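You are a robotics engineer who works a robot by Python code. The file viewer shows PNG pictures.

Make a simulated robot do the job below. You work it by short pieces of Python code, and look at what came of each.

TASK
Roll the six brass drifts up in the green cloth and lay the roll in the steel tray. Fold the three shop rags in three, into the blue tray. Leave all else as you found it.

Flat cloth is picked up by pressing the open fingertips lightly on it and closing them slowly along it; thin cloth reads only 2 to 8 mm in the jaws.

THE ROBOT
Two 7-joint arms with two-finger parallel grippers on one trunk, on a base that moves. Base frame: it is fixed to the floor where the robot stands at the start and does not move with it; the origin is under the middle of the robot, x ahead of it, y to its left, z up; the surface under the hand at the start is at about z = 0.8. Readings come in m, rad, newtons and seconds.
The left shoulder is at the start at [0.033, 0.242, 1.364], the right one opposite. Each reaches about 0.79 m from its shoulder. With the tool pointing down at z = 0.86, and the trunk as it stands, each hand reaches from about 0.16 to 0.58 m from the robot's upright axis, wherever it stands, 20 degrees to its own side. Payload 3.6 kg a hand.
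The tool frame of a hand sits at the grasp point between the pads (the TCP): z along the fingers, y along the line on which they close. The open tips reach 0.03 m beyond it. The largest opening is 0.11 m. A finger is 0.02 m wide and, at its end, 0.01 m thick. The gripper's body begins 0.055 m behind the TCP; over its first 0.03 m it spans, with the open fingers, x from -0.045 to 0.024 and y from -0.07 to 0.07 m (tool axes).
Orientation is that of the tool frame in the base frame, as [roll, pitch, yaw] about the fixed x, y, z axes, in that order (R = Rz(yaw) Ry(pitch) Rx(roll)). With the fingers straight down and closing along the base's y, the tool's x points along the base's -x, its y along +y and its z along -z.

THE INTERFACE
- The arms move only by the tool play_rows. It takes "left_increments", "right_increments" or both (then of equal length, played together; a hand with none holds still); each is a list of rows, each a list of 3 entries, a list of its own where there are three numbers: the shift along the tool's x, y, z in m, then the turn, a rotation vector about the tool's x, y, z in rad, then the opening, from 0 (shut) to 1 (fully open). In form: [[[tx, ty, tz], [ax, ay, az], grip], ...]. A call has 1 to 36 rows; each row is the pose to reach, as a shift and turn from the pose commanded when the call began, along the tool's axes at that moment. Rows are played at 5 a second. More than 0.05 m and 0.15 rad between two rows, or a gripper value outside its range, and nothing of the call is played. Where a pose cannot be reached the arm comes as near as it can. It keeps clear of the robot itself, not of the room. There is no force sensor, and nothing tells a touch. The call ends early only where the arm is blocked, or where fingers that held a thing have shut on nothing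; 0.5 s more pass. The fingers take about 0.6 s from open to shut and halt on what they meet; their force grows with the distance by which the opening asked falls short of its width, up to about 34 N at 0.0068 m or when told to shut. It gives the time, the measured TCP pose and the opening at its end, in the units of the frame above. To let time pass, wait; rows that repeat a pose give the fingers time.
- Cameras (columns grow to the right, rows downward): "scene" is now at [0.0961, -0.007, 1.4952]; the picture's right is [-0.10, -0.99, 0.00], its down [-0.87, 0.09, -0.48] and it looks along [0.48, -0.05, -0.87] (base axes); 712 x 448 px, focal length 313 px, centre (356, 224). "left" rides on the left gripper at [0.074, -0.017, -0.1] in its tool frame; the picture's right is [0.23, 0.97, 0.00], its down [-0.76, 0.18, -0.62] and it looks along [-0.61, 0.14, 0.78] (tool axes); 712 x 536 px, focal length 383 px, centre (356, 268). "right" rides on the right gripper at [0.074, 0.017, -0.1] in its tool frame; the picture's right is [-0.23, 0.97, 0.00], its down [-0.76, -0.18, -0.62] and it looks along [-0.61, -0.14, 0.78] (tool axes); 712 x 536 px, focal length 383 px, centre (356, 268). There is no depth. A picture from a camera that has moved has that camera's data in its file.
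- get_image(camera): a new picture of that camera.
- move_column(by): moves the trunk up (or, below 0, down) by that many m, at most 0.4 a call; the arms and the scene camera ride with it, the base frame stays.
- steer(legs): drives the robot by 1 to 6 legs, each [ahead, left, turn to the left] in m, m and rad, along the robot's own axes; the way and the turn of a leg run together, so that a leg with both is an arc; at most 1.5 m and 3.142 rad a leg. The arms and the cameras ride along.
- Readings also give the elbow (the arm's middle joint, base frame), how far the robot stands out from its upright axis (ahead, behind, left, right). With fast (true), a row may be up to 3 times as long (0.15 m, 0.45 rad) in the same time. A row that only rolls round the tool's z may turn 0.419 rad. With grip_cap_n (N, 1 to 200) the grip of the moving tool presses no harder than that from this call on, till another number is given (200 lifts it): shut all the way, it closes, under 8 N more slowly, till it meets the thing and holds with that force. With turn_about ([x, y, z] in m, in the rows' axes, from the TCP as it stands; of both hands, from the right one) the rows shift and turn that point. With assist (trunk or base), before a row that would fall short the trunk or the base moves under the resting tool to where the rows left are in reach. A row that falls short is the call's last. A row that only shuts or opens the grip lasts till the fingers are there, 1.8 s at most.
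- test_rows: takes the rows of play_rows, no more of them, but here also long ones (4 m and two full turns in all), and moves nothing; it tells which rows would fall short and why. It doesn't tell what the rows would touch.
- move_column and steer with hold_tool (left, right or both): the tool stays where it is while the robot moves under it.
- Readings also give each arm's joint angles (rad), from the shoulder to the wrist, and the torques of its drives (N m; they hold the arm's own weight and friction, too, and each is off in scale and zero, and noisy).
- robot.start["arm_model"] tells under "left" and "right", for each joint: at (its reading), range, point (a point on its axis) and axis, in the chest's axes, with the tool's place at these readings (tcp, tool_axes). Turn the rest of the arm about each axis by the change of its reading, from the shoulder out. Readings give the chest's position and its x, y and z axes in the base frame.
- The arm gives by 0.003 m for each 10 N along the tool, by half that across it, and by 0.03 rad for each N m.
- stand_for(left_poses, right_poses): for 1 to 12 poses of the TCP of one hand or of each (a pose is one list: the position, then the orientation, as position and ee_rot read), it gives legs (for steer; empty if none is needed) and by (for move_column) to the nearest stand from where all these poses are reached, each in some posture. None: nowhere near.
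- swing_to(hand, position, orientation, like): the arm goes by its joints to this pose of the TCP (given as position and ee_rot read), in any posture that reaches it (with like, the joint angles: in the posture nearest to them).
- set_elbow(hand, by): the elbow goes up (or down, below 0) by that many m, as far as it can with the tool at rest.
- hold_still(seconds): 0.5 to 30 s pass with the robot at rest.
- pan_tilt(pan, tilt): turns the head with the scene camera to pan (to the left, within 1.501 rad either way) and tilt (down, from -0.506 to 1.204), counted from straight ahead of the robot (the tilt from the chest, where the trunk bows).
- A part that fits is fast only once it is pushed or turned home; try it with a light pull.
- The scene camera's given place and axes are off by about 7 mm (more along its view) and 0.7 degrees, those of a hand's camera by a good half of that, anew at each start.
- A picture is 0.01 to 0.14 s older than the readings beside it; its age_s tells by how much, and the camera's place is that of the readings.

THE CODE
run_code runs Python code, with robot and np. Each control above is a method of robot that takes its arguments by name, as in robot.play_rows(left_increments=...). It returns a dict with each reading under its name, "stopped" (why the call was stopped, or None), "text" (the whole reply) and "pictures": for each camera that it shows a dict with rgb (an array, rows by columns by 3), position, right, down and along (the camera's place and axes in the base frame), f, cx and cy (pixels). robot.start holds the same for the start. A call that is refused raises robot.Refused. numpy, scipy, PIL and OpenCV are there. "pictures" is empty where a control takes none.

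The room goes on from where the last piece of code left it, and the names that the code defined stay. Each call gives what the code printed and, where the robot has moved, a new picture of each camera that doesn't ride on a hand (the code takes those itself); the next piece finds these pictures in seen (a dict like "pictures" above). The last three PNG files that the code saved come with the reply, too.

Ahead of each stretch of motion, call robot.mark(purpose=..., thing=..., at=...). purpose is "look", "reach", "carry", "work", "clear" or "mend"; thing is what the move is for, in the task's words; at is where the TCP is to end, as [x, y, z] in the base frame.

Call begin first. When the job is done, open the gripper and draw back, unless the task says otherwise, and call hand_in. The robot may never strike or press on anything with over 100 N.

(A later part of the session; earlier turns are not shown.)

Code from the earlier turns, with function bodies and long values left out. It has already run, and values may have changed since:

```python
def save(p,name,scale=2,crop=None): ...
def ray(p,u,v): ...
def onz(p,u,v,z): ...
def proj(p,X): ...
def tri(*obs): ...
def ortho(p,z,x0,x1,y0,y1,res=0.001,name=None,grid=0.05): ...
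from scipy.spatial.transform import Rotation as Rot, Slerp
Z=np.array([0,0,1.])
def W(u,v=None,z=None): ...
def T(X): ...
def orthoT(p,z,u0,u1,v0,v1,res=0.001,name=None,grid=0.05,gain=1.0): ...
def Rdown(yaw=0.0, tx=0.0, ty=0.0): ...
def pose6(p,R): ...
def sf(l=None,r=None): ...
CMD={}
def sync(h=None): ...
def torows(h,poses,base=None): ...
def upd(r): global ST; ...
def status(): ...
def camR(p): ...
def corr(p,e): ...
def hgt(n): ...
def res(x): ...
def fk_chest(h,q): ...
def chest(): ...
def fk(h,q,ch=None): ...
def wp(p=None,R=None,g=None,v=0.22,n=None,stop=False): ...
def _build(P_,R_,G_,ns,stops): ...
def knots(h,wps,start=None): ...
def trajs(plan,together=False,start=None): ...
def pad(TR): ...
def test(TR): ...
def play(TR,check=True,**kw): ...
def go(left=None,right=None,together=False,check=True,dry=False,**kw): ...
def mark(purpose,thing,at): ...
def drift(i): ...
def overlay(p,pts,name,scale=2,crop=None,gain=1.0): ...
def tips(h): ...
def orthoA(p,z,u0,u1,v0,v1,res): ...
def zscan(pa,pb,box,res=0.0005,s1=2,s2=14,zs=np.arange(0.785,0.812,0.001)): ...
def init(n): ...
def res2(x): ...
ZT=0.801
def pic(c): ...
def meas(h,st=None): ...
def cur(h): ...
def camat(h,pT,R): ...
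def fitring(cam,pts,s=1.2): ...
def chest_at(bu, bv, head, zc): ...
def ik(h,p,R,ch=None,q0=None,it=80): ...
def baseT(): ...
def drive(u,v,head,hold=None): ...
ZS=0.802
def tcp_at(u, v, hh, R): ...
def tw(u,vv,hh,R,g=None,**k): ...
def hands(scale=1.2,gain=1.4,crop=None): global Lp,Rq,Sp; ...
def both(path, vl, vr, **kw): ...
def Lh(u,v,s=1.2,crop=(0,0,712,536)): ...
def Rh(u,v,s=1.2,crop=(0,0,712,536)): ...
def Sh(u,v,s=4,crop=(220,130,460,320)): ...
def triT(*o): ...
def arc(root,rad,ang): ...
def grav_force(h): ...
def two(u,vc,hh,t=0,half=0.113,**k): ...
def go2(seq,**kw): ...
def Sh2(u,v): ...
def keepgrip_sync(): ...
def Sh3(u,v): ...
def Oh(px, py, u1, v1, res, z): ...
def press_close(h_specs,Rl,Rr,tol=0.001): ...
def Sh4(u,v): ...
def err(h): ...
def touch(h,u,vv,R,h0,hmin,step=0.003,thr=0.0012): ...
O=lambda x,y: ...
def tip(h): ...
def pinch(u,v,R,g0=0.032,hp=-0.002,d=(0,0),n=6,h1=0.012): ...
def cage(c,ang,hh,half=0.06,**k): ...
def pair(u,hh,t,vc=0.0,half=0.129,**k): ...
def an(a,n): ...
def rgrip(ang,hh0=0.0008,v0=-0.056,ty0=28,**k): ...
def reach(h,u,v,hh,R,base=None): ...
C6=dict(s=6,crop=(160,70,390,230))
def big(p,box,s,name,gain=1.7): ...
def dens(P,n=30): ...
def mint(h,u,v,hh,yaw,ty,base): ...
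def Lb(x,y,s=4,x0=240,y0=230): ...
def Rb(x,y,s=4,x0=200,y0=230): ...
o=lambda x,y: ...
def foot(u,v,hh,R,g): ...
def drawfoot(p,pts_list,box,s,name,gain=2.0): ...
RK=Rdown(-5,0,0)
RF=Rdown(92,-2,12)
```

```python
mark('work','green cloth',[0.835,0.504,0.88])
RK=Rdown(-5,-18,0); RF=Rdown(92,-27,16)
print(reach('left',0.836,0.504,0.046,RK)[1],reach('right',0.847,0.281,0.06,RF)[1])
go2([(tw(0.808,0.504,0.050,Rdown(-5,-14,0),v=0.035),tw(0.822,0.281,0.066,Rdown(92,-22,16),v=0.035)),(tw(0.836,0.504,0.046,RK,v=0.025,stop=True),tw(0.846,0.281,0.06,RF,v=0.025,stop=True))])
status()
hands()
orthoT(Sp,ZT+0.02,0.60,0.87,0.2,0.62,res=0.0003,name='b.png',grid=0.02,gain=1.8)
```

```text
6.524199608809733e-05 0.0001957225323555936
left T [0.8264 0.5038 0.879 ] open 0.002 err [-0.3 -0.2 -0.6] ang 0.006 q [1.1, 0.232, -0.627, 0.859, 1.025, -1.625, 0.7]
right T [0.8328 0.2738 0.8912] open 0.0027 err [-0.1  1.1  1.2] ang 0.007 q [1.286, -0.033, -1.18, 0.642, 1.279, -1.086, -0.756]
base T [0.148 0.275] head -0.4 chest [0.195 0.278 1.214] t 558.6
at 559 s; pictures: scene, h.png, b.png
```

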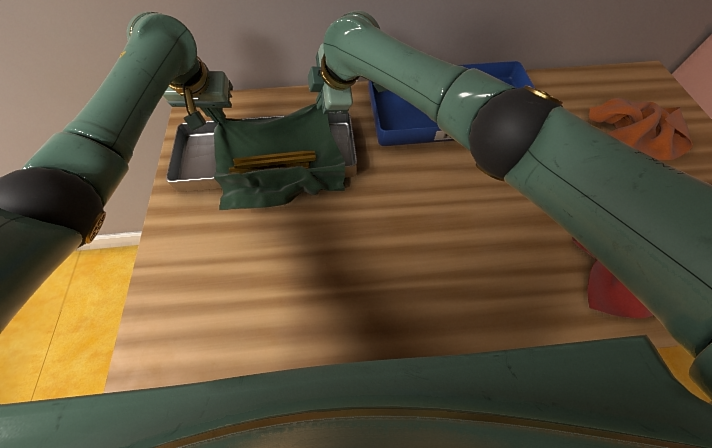

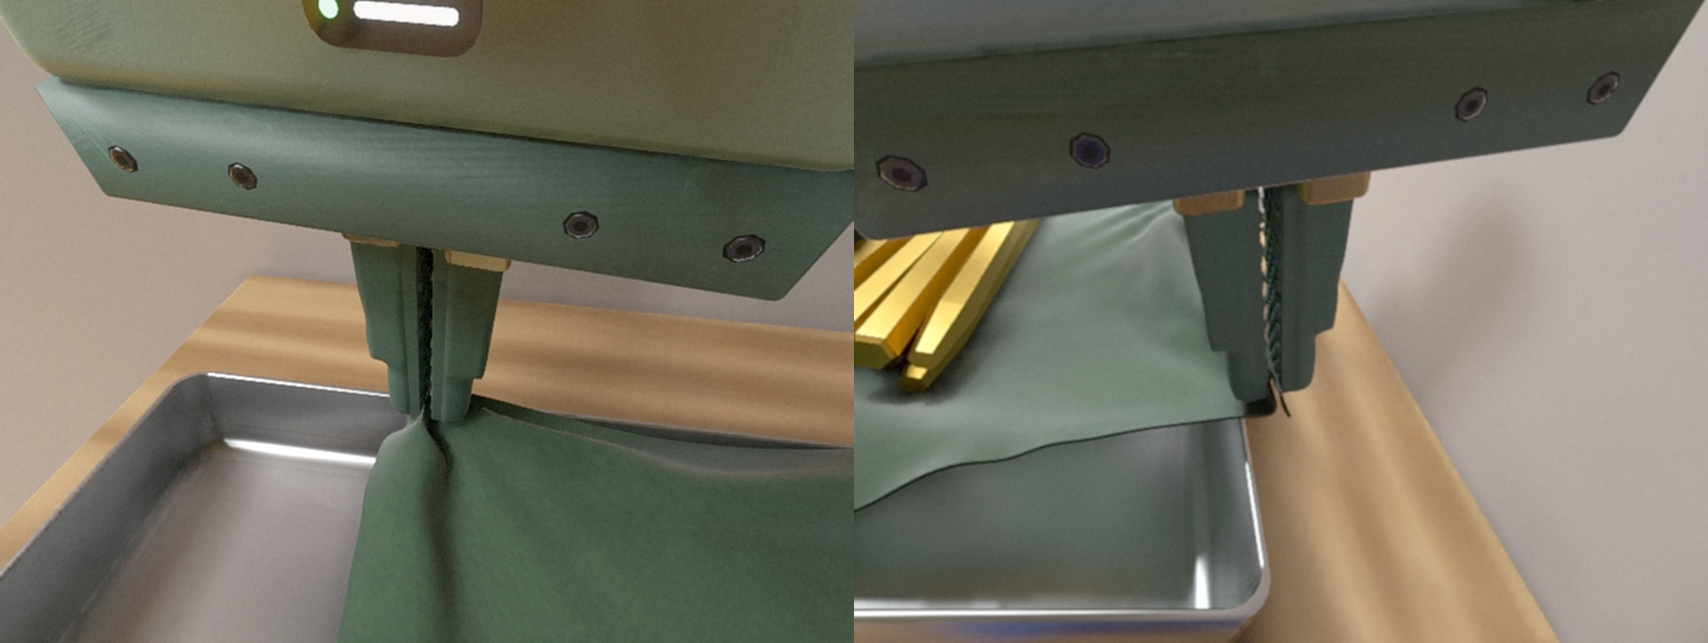

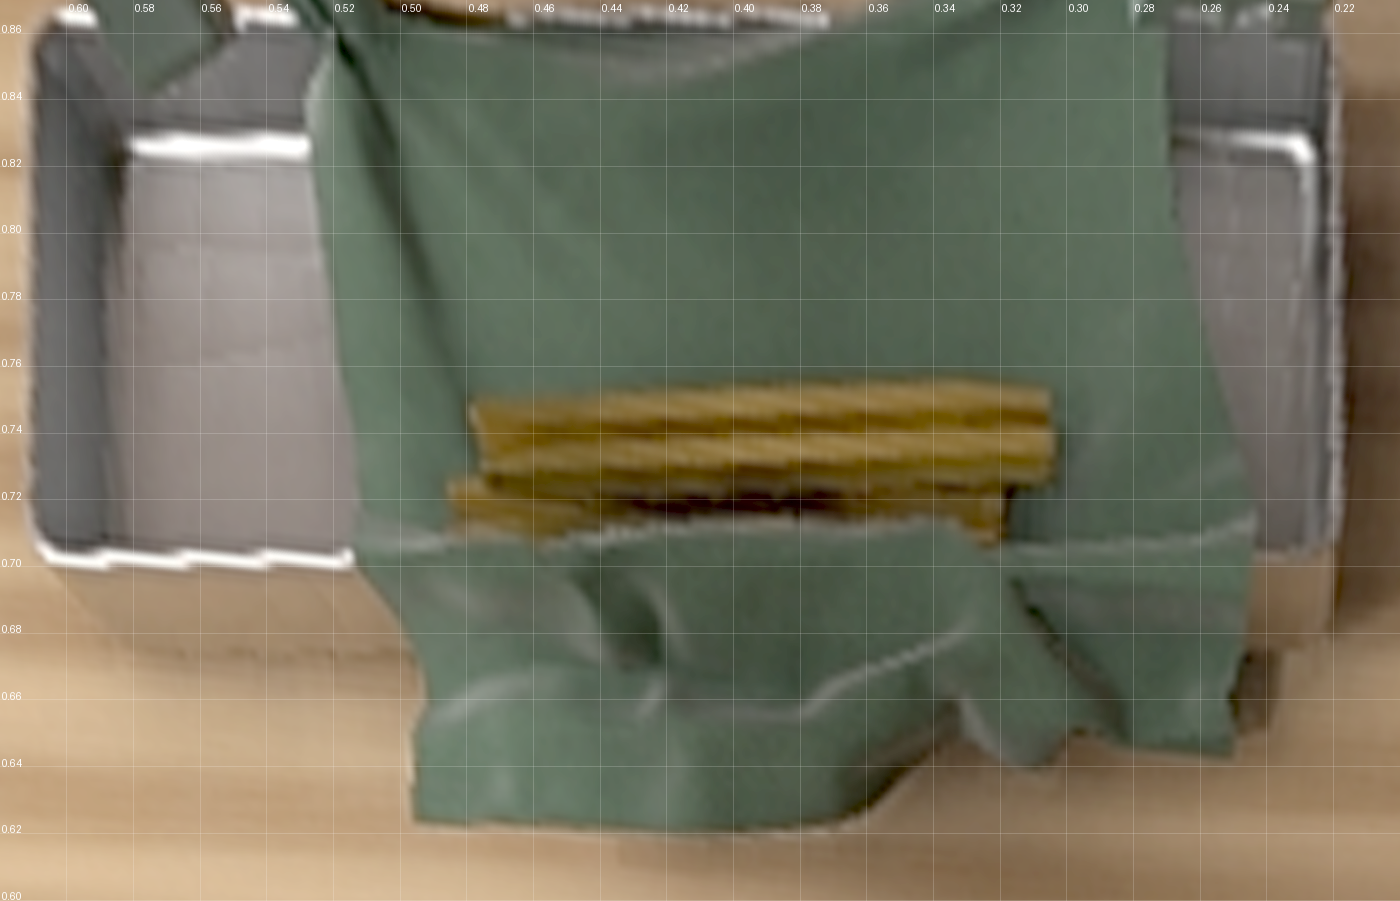

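```python
RK=Rdown(-5,-24,0); RF=Rdown(92,-34,16)
print(reach('left',0.857,0.504,0.046,RK)[1],reach('right',0.867,0.281,0.058,RF)[1])
go2([(tw(0.858,0.504,0.046,RK,v=0.02,stop=True),tw(0.867,0.281,0.058,RF,v=0.02,stop=True))])
status()
hands()
orthoT(Sp,ZT+0.02,0.60,0.87,0.2,0.62,res=0.0003,name='b.png',grid=0.02,gain=1.8)
```

```text
4.342921029726733e-05 0.00025707567684434777
left T [0.8462 0.504  0.8789] open 0.002 err [ 0.4 -0.  -0.5] ang 0.006 q [1.107, 0.229, -0.644, 0.822, 0.951, -1.461, 0.63]
right T [0.851  0.2722 0.8856] open 0.0027 err [ 0.1 -0.6 -0.4] ang 0.004 q [1.276, -0.049, -1.211, 0.59, 1.162, -0.911, -0.805]
base T [0.148 0.275] head -0.4 chest [0.195 0.278 1.214] t 560.7
at 561 s; pictures: scene, h.png, b.png
```

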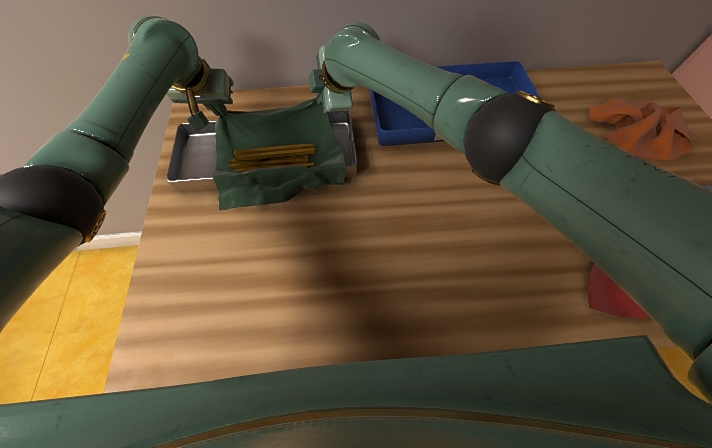

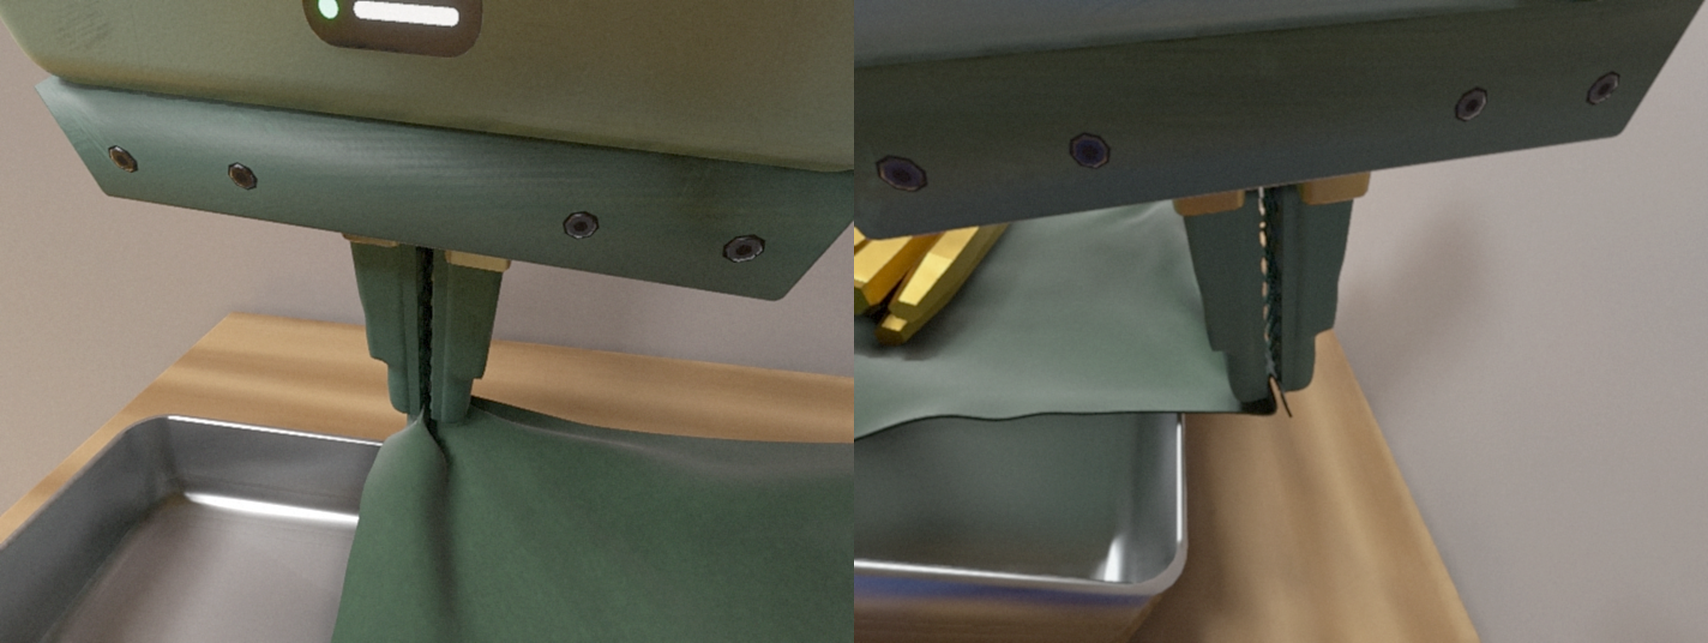

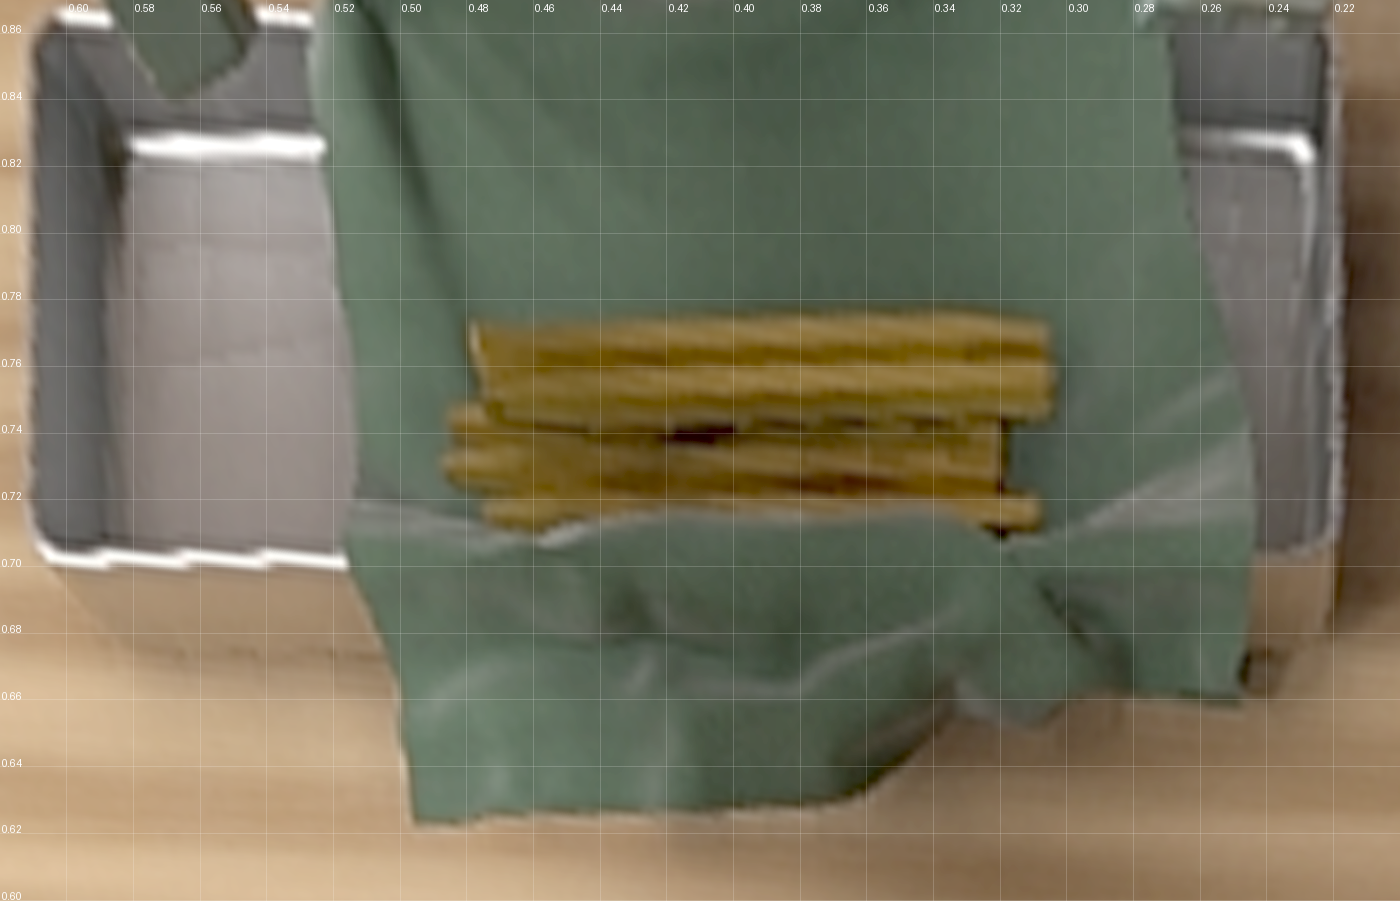

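```python
mark('work','green cloth',[0.707,0.5,0.845])
Lr=lambda t:Rdown(-3,t,0); Rr=lambda t,ty=12:Rdown(90,t,ty)
seq=[(tw(0.820,0.503,0.078,Lr(-16),v=0.08),tw(0.826,0.281,0.092,Rr(-24,15),v=0.08)),
     (tw(0.775,0.502,0.094,Lr(-9),v=0.07),tw(0.773,0.280,0.110,Rr(-13),v=0.07)),
     (tw(0.728,0.501,0.078,Lr(-2),v=0.05),tw(0.718,0.279,0.092,Rr(-4,10),v=0.05)),
     (tw(0.708,0.500,0.050,Lr(0),v=0.04),tw(0.700,0.278,0.062,Rr(2,8),v=0.04)),
     (tw(0.706,0.500,0.030,Lr(2),v=0.04),tw(0.711,0.278,0.036,Rr(4,6),v=0.04)),
     (tw(0.707,0.500,0.013,Lr(2),v=0.03,stop=True),tw(0.712,0.278,0.013,Rr(4,6),v=0.03,stop=True))]
go2(seq)
status()
hands()
overlay(Sp,[],'b.png',6,crop=(160,70,390,230),gain=1.8)
```

```text
left T [0.7085 0.4995 0.846 ] open 0.002 err [ 0.4 -0.5  0.7] ang 0.005 q [0.869, 0.297, -0.543, 1.215, 1.398, -2.253, 1.145]
right T [0.7144 0.2746 0.8462] open 0.0027 err [ 0.3 -0.2  0.4] ang 0.007 q [1.25, -0.059, -1.253, 0.709, 1.672, -1.703, -0.342]
base T [0.148 0.275] head -0.4 chest [0.196 0.277 1.214] t 566.6
at 567 s; pictures: scene, h.png, b.png
```

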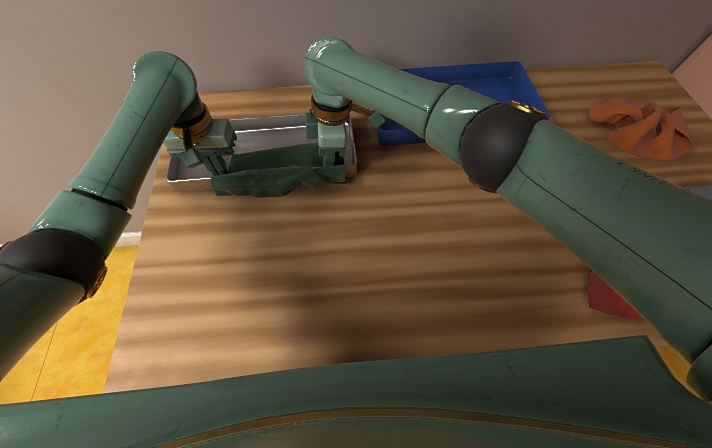

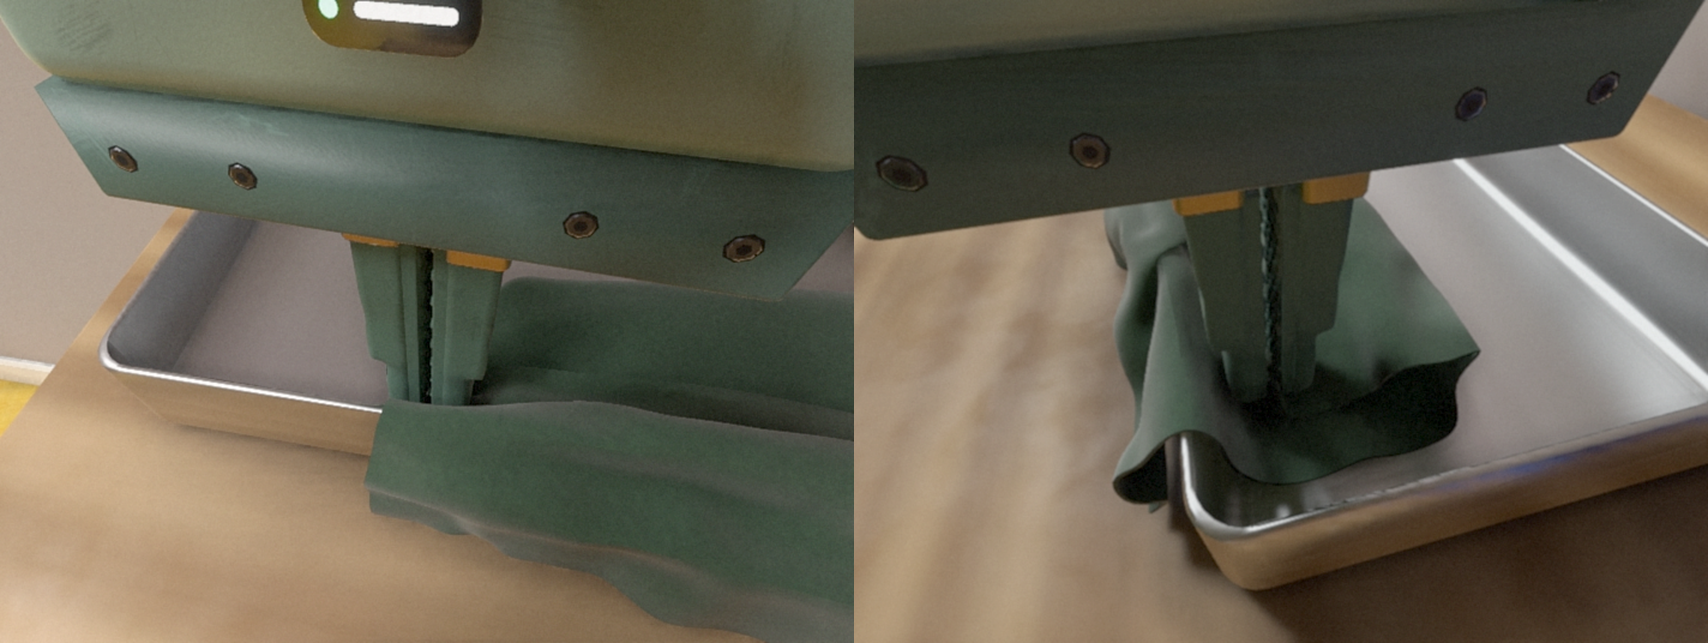

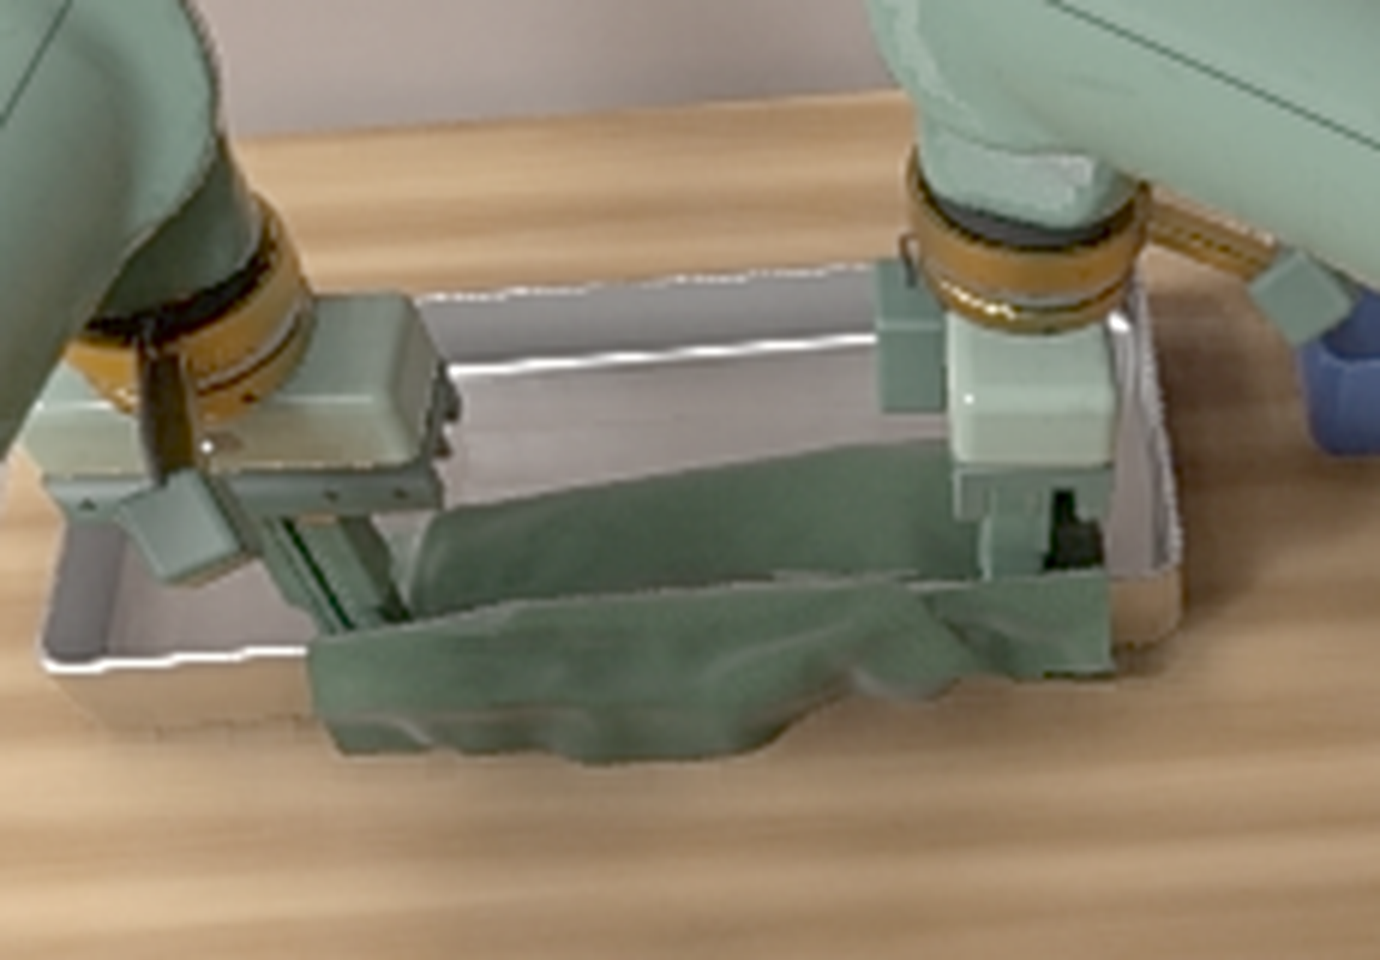

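```python
mark('reach','green cloth',[0.672,0.505,0.9])
seq=[(tw(0.707,0.502,0.013,Lr(2),g=0.014,n=3,stop=True),tw(0.716,0.278,0.013,Rr(4,6),g=0.012,n=3,stop=True)),
     (tw(0.709,0.504,0.055,Lr(2),g=0.014,v=0.08),tw(0.717,0.276,0.055,Rr(3,6),g=0.012,v=0.08)),
     (tw(0.695,0.512,0.078,Rdown(-50,0,0),g=0.024,v=0.1),tw(0.70,0.265,0.078,Rr(0,5),g=0.024,v=0.1)),
     (tw(0.675,0.515,0.075,Rdown(-90,0,0),g=0.03,v=0.1,stop=True),tw(0.678,0.255,0.075,Rr(0,5),g=0.03,v=0.1,stop=True))]
go2(seq)
hands()
overlay(Sp,[],'b.png',6,crop=(160,70,390,230),gain=1.8)
```

```text
at 571 s; pictures: scene, h.png, b.png
```

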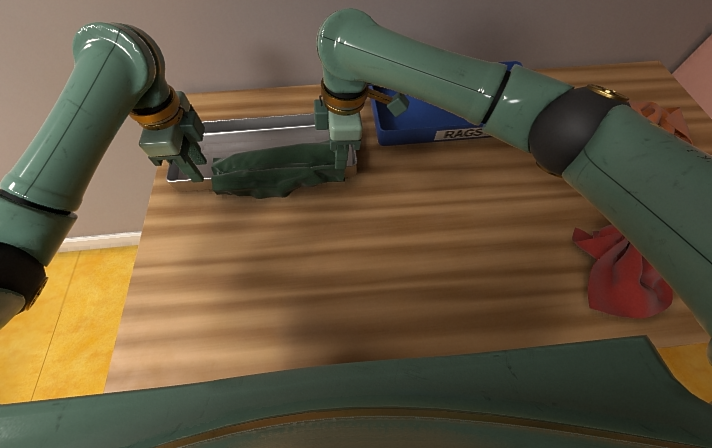

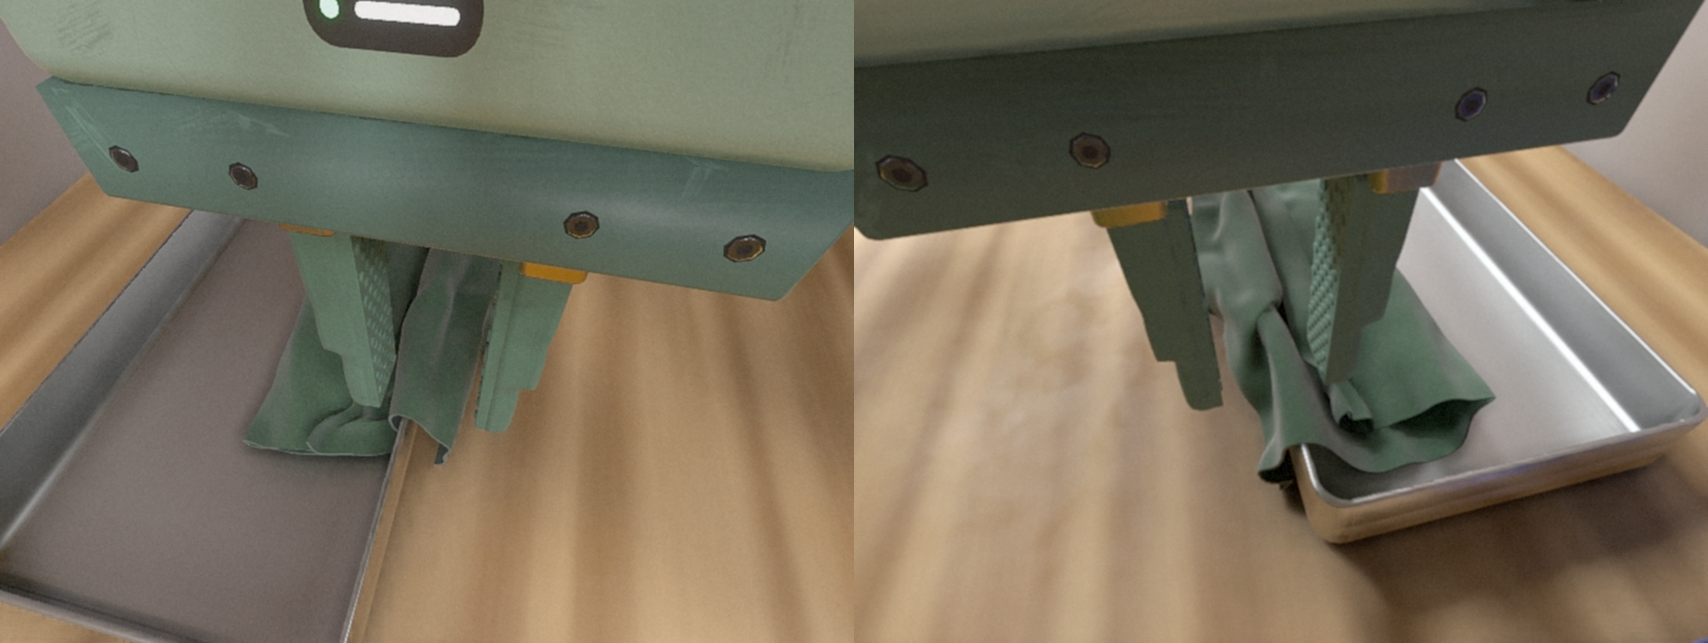

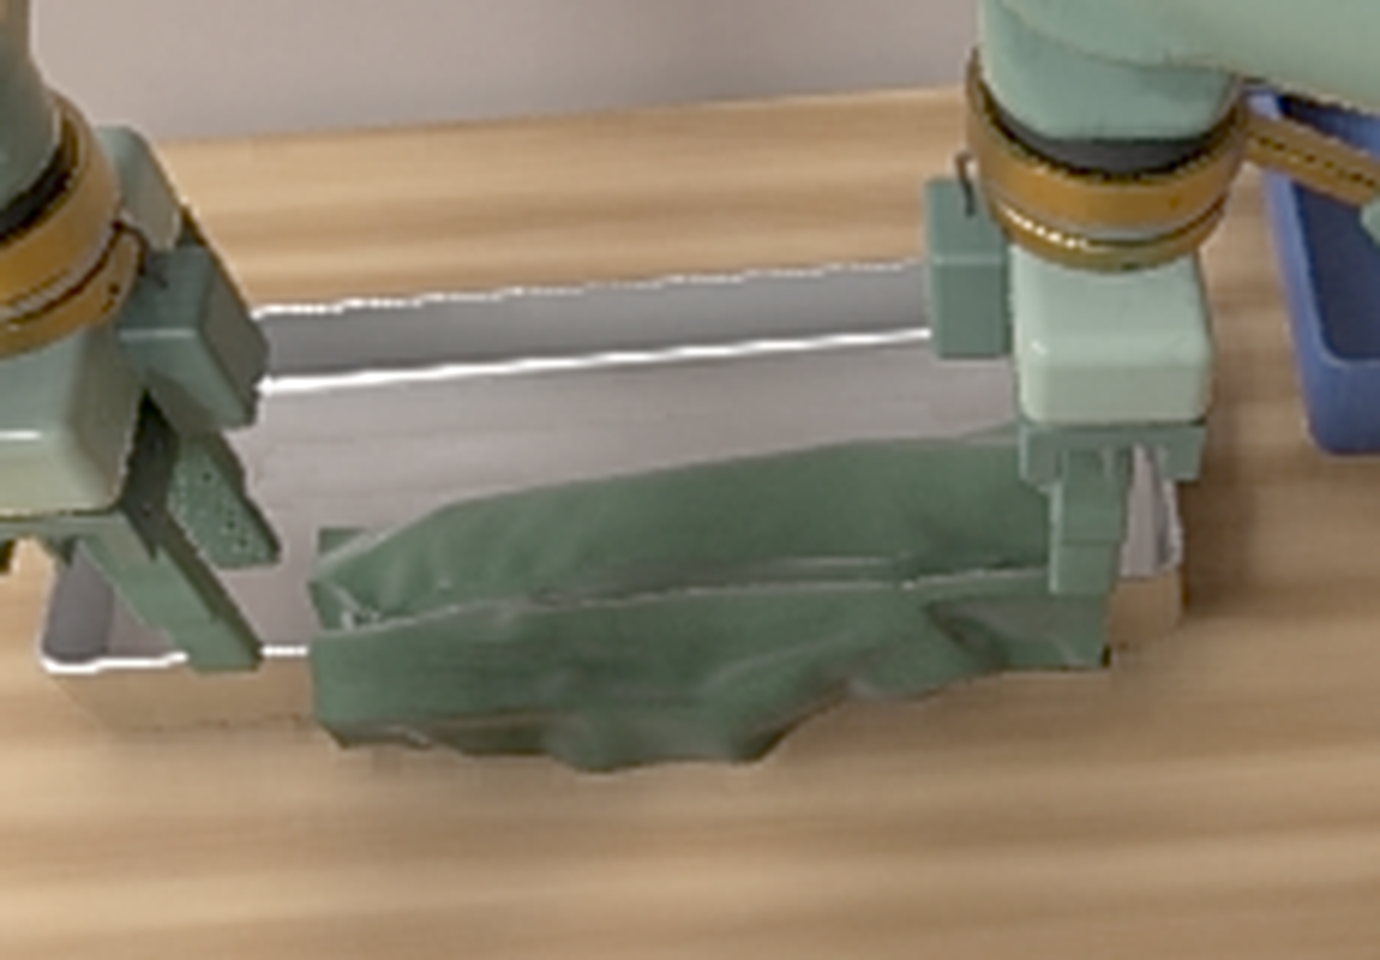

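```python
big(Lp,(190,270,430,410),6,'a.png',gain=2.0)
big(Rq,(290,290,550,440),6,'c.png',gain=2.2)
```

```text
at 571 s; pictures: a.png, c.png
```

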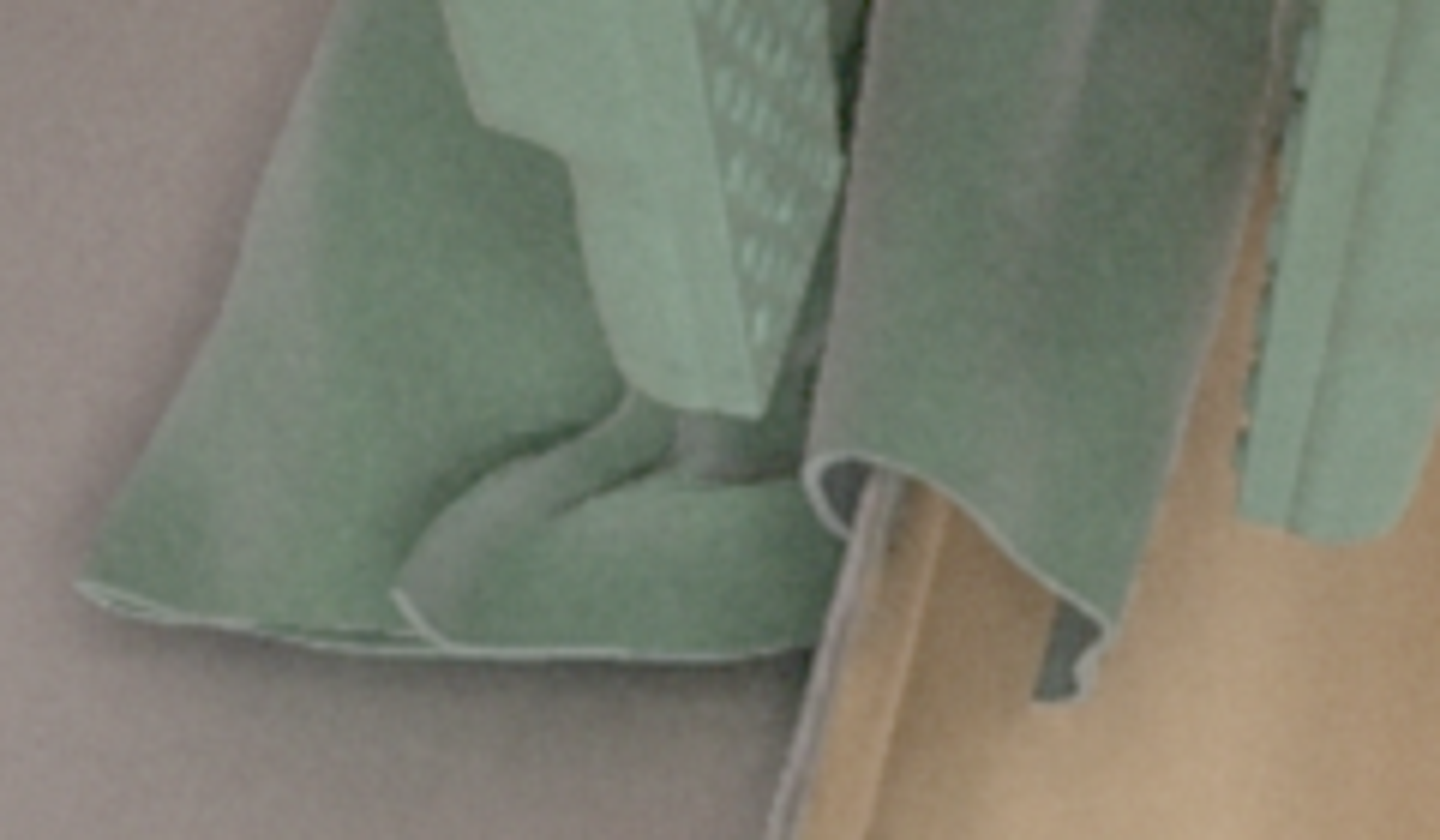

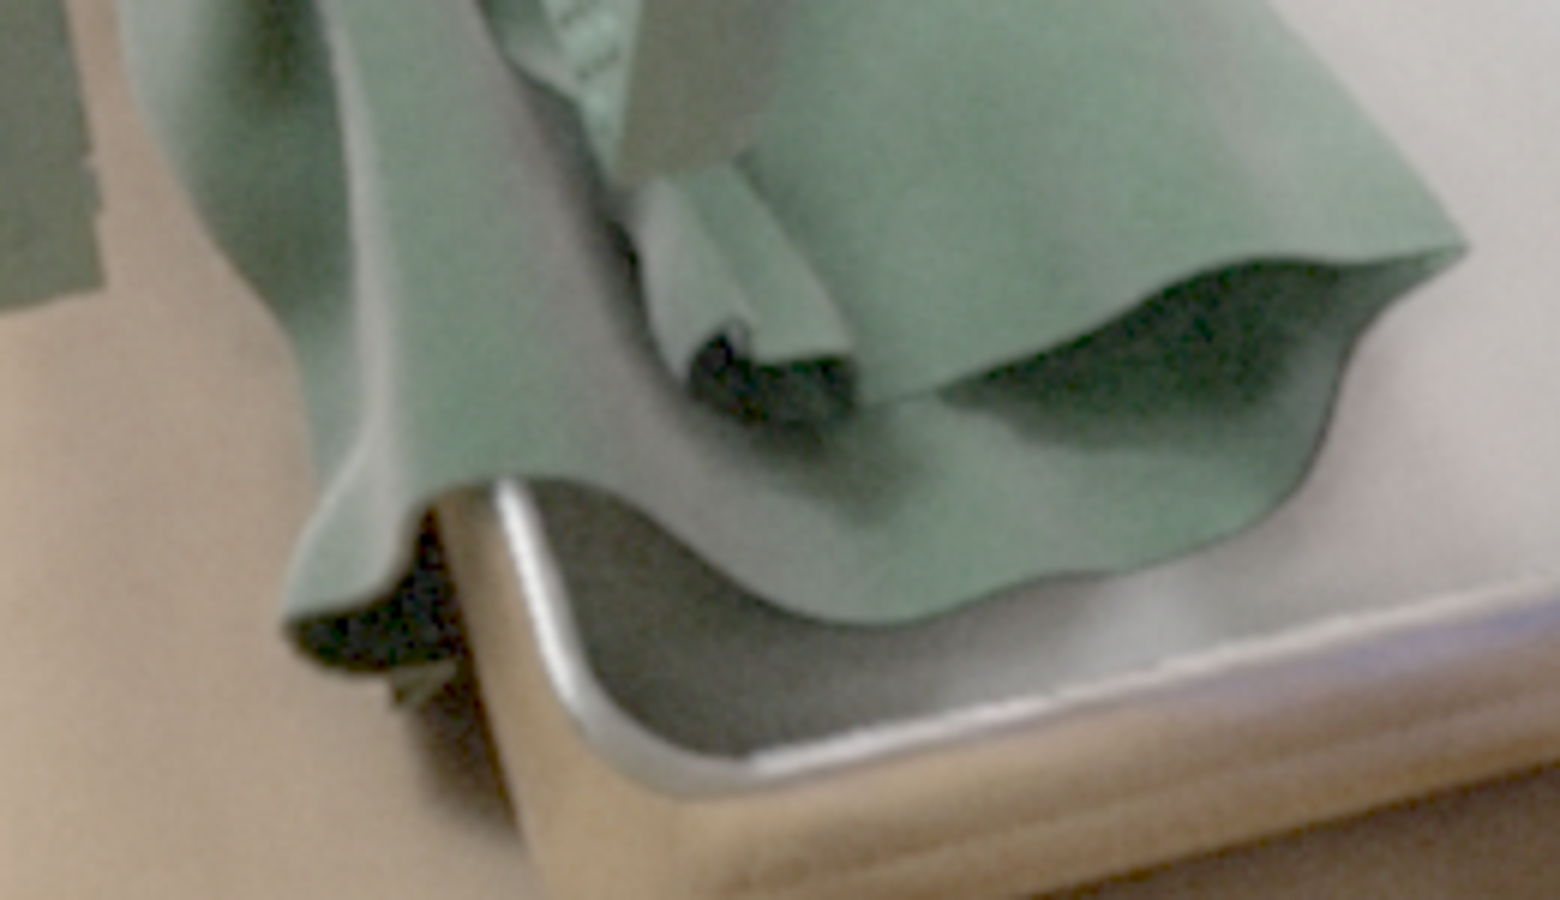

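```python
def Lb(x,y,s=6,x0=190,y0=270): return (Lp,712-(x0+x/s),536-(y0+y/s))
def Rb(x,y,s=6,x0=290,y0=290): return (Rq,712-(x0+x/s),536-(y0+y/s))
print('L bend',triT(Lb(1113,630),Sh(315,715,**C6)))
print('L corner',triT(Lb(1085,698),Sh(338,748,**C6)))
print('L top',triT(Lb(850,455),Sh(312,632,**C6)))
print('L far fold',triT(Lb(80,585),Sh(320,532,**C6)))
print('R bend',triT(Rb(285,622),Sh(1105,668,**C6)))
for nm,f,q,h in (('L rim',Lb,(880,480),0.035),('L rim',Lb,(790,830),0.035),('L base',Lb,(945,510),0.001),('R rim',Rb,(510,485),0.035),('R rim',Rb,(570,690),0.035),('R bend',Rb,(285,622),0.02),('R bend',Rb,(285,622),0.025),('R tip',Rb,(395,705),0.003),('R base',Rb,(510,820),0.001),('R far',Rb,(1468,245),0.025),('R floor',Rb,(880,625),0.006),('R floor',Rb,(1280,510),0.006)):
    p,x,y=f(*q); X=T(onz(p,x,y,ZT+h)); print(nm,h,X[:2].round(4))
```

```text
L bend (array([0.6691, 0.512 , 0.0255]), [1.7, 0.4])
L corner (array([0.6702, 0.5115, 0.0059]), [0.3, 0.1])
L top (array([0.6917, 0.5091, 0.0408]), [1.0, 0.3])
L far fold (array([0.7607, 0.5245, 0.0126]), [0.3, 0.1])
R bend (array([0.671 , 0.2505, 0.0149]), [3.8, 0.7])
L rim 0.035 [0.6892 0.5084]
L rim 0.035 [0.6884 0.5377]
L base 0.001 [0.6878 0.494 ]
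R rim 0.035 [0.69   0.2494]
R rim 0.035 [0.6901 0.233 ]
R bend 0.02 [0.6719 0.2498]
R bend 0.025 [0.6717 0.2474]
R tip 0.003 [0.6802 0.2484]
R base 0.001 [0.6874 0.2375]
R far 0.025 [0.7781 0.2573]
R floor 0.006 [0.7219 0.2443]
R floor 0.006 [0.76   0.2462]
at 571 s; pictures: none, as the robot has not moved
```

```python
RS=Rot.from_rotvec(Z*np.radians(25)).as_matrix()@Rdown(-90,0,-38)
def tcp_from(pt_table,R,loc):  # TCP (table frame) that puts tool point loc at pt (u,v,h above ZS)
    return T(W(pt_table[0],pt_table[1],ZS+pt_table[2])-R@np.array(loc))
gS=0.018
pS=tcp_from((0.674,0.500,0.0145),RS,(-0.01,gS/2,0.03))
print(pS,ik('left',W(pS),RS,chest_at(*baseT(),1.213))[:2])
mark('reach','green cloth',list(pS))
go(left=[wp(pS+[-0.012,0.035,0.035],RS,gS,v=0.12),wp(pS+[-0.003,0.022,0.004],RS,gS,v=0.08,stop=True)])
status()
hands()
def footp(p,R,g):
    c=W(p); out=[]
    for s in (1,-1):
        for x,y in ((-0.01,0),(0.01,0),(0.01,0.01),(-0.01,0.01)):
            out.append(c+R@[x,s*(g/2+y),0.03])
    return out
drawfoot(Lp,[(footp(pS,RS,gS),'red')],(230,190,500,420),5,'a.png')
```

```text
[0.65470726 0.5200776  0.83398371] (array([ 0.38824447,  0.40993609, -0.07838184,  1.58049181,  1.53960581,
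       -1.75794378, -0.46878067]), np.float64(0.00021492271630007797))
left T [0.6523 0.5426 0.8374] open 0.0175 err [ 0.6  0.5 -0.5] ang 0.002 q [0.377, 0.414, -0.005, 1.581, 1.581, -1.831, -0.483]
right T [0.6786 0.2527 0.9081] open 0.03 err [0.6 0.3 0.4] ang 0.003 q [1.288, 0.195, -1.3, 1.279, 1.778, -1.876, 0.038]
base T [0.148 0.275] head -0.4 chest [0.196 0.278 1.213] t 573.0
at 573 s; pictures: scene, h.png, a.png
```

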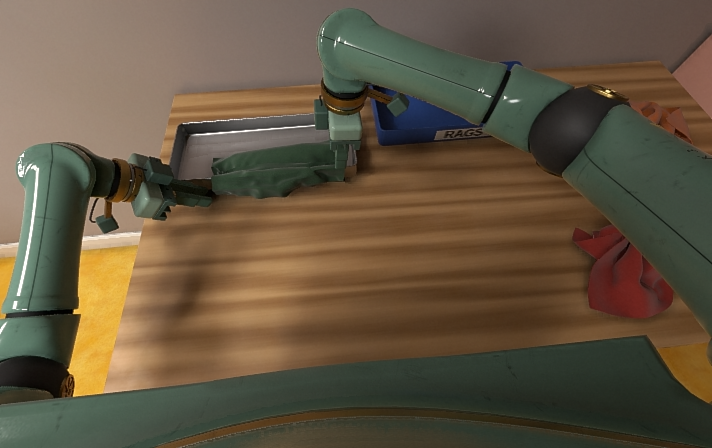

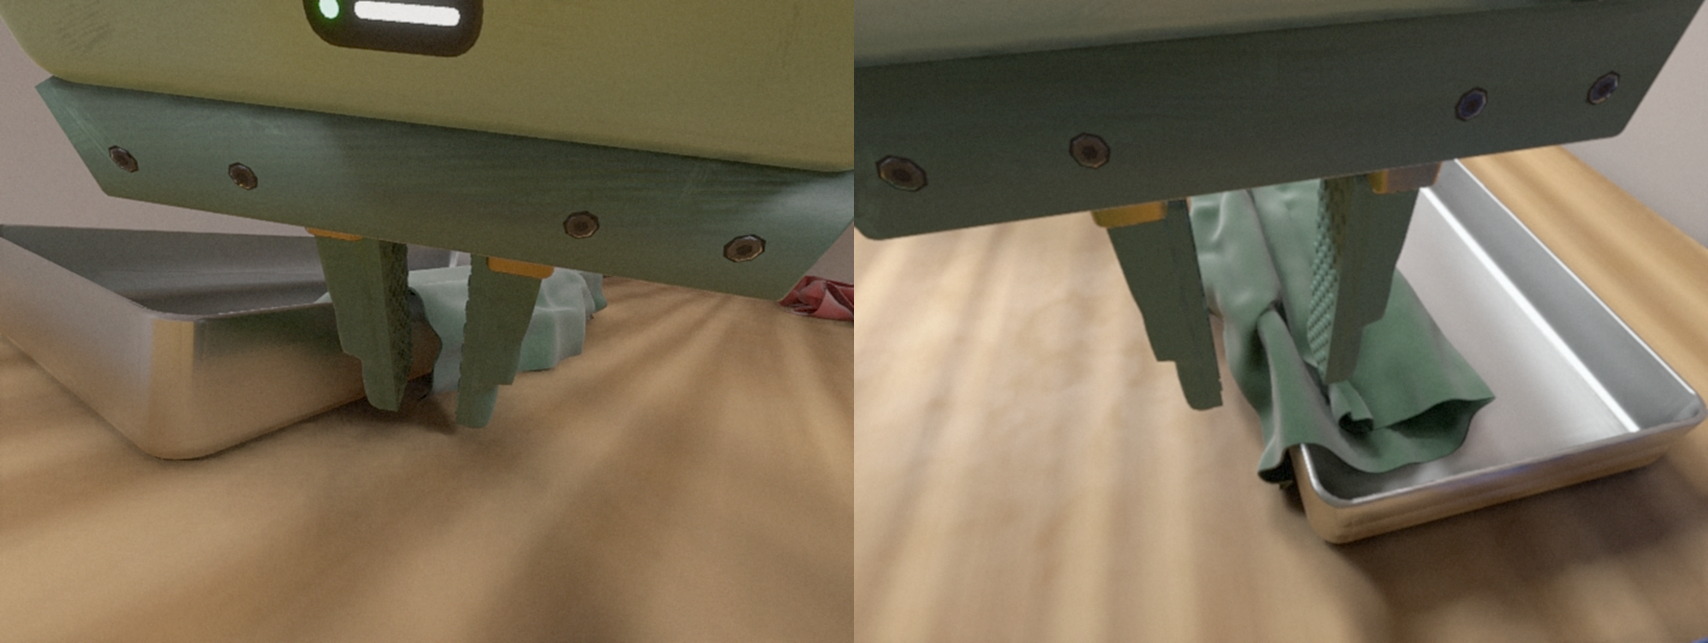

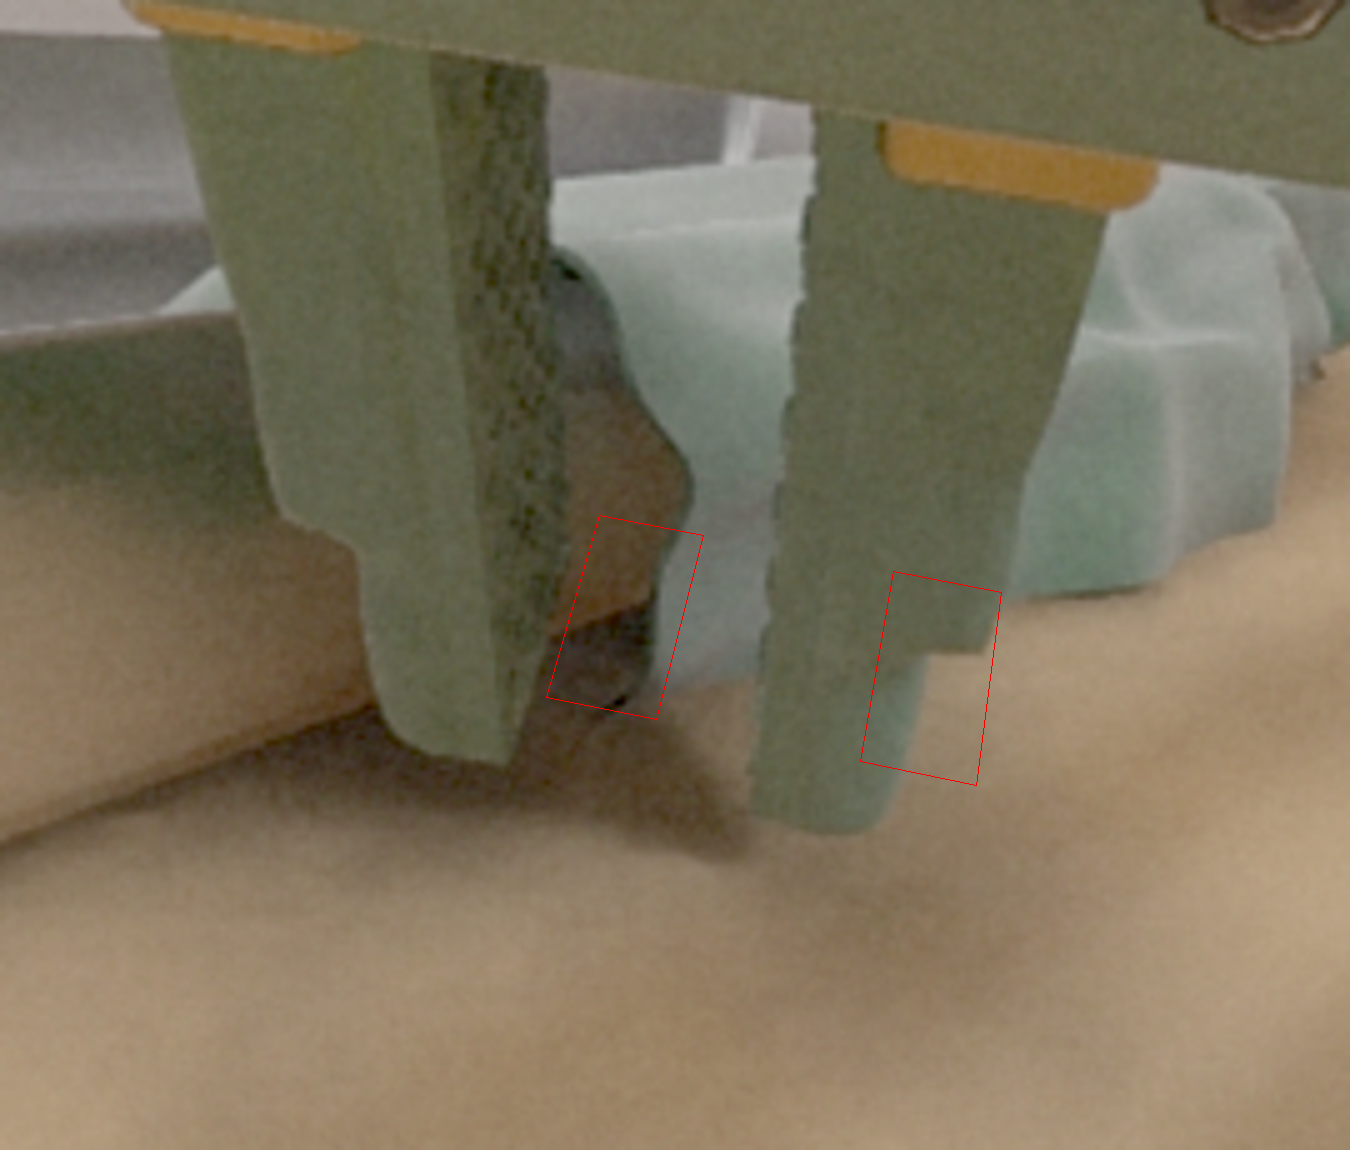

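```python
def Lb(x,y,s=5,x0=230,y0=190): return (Lp,712-(x0+x/s),536-(y0+y/s))
def onv(ob,vv):
    p,x,y=ob; d=p['along']+p['right']*(x-p['cx'])/p['f']+p['down']*(y-p['cy'])/p['f']
    o_=T(p['position']); d_=T(d); t=(vv-o_[1])/d_[1]; X=o_+t*d_; X[2]-=ZT; return X.round(4)
for q in ((692,480),(660,570),(652,680),(600,710),(570,250)): print(q,onv(Lb(*q),0.5115))
for q in ((20,838),(200,760),(640,605)):
    p,x,y=Lb(*q); print('wall base',T(onz(p,x,y,ZT)).round(4))
c=W(meas('left')[0]) if False else None
pc=CMD['left'][0]; Rc=CMD['left'][1]
for loc,q in (((-0.01,gS/2,0.03),(560,590)),((0.01,gS/2,0.03),(508,765))):
    X=T(pc+Rc@np.array(loc)); print('finger',X.round(4)-[0,0,ZT],onv(Lb(*q),X[1]))
```

```text
(692, 480) [0.6692 0.5115 0.0243]
(660, 570) [0.671  0.5115 0.0154]
(652, 680) [0.6701 0.5115 0.0052]
(600, 710) [6.752e-01 5.115e-01 5.000e-04]
(570, 250) [0.6854 0.5115 0.0412]
wall base [0.689  0.5645 0.801 ]
wall base [0.6904 0.5459 0.801 ]
wall base [0.6892 0.485  0.801 ]
finger [0.671  0.522  0.0195] [0.6741 0.522  0.0148]
finger [0.6643 0.5363 0.0072] [0.6668 0.5363 0.0058]
at 573 s; pictures: none, as the robot has not moved
```

```python
pS=tcp_from((0.6735,0.500,0.0140),RS,(-0.01,gS/2,0.03))
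ya=T(RS[:,1])
pC=pS+ya*0.003
go(left=[wp(pS+[0,0.012,0],RS,gS,v=0.04),wp(pS,RS,gS,v=0.04,stop=True),wp(pC,RS,0.004,n=3),wp(pC,RS,0,n=2,stop=True),wp(pC+[-0.01,0,0.02],RS,0,v=0.05),wp(pC+[-0.005,0.002,0.05],RS,0,v=0.06,stop=True)])
status()
hands()
overlay(Sp,[],'b.png',6,crop=(160,70,390,230),gain=1.8)
```

```text
left T [0.6528 0.5233 0.8838] open 0.0016 err [ 0.8 -0.1  0.4] ang 0.003 q [0.419, 0.452, -0.059, 1.707, 1.651, -1.908, -0.284]
right T [0.6785 0.2527 0.908 ] open 0.03 err [0.5 0.3 0.3] ang 0.003 q [1.286, 0.195, -1.3, 1.279, 1.778, -1.876, 0.038]
base T [0.148 0.275] head -0.4 chest [0.196 0.278 1.213] t 578.0
at 578 s; pictures: scene, h.png, b.png
```

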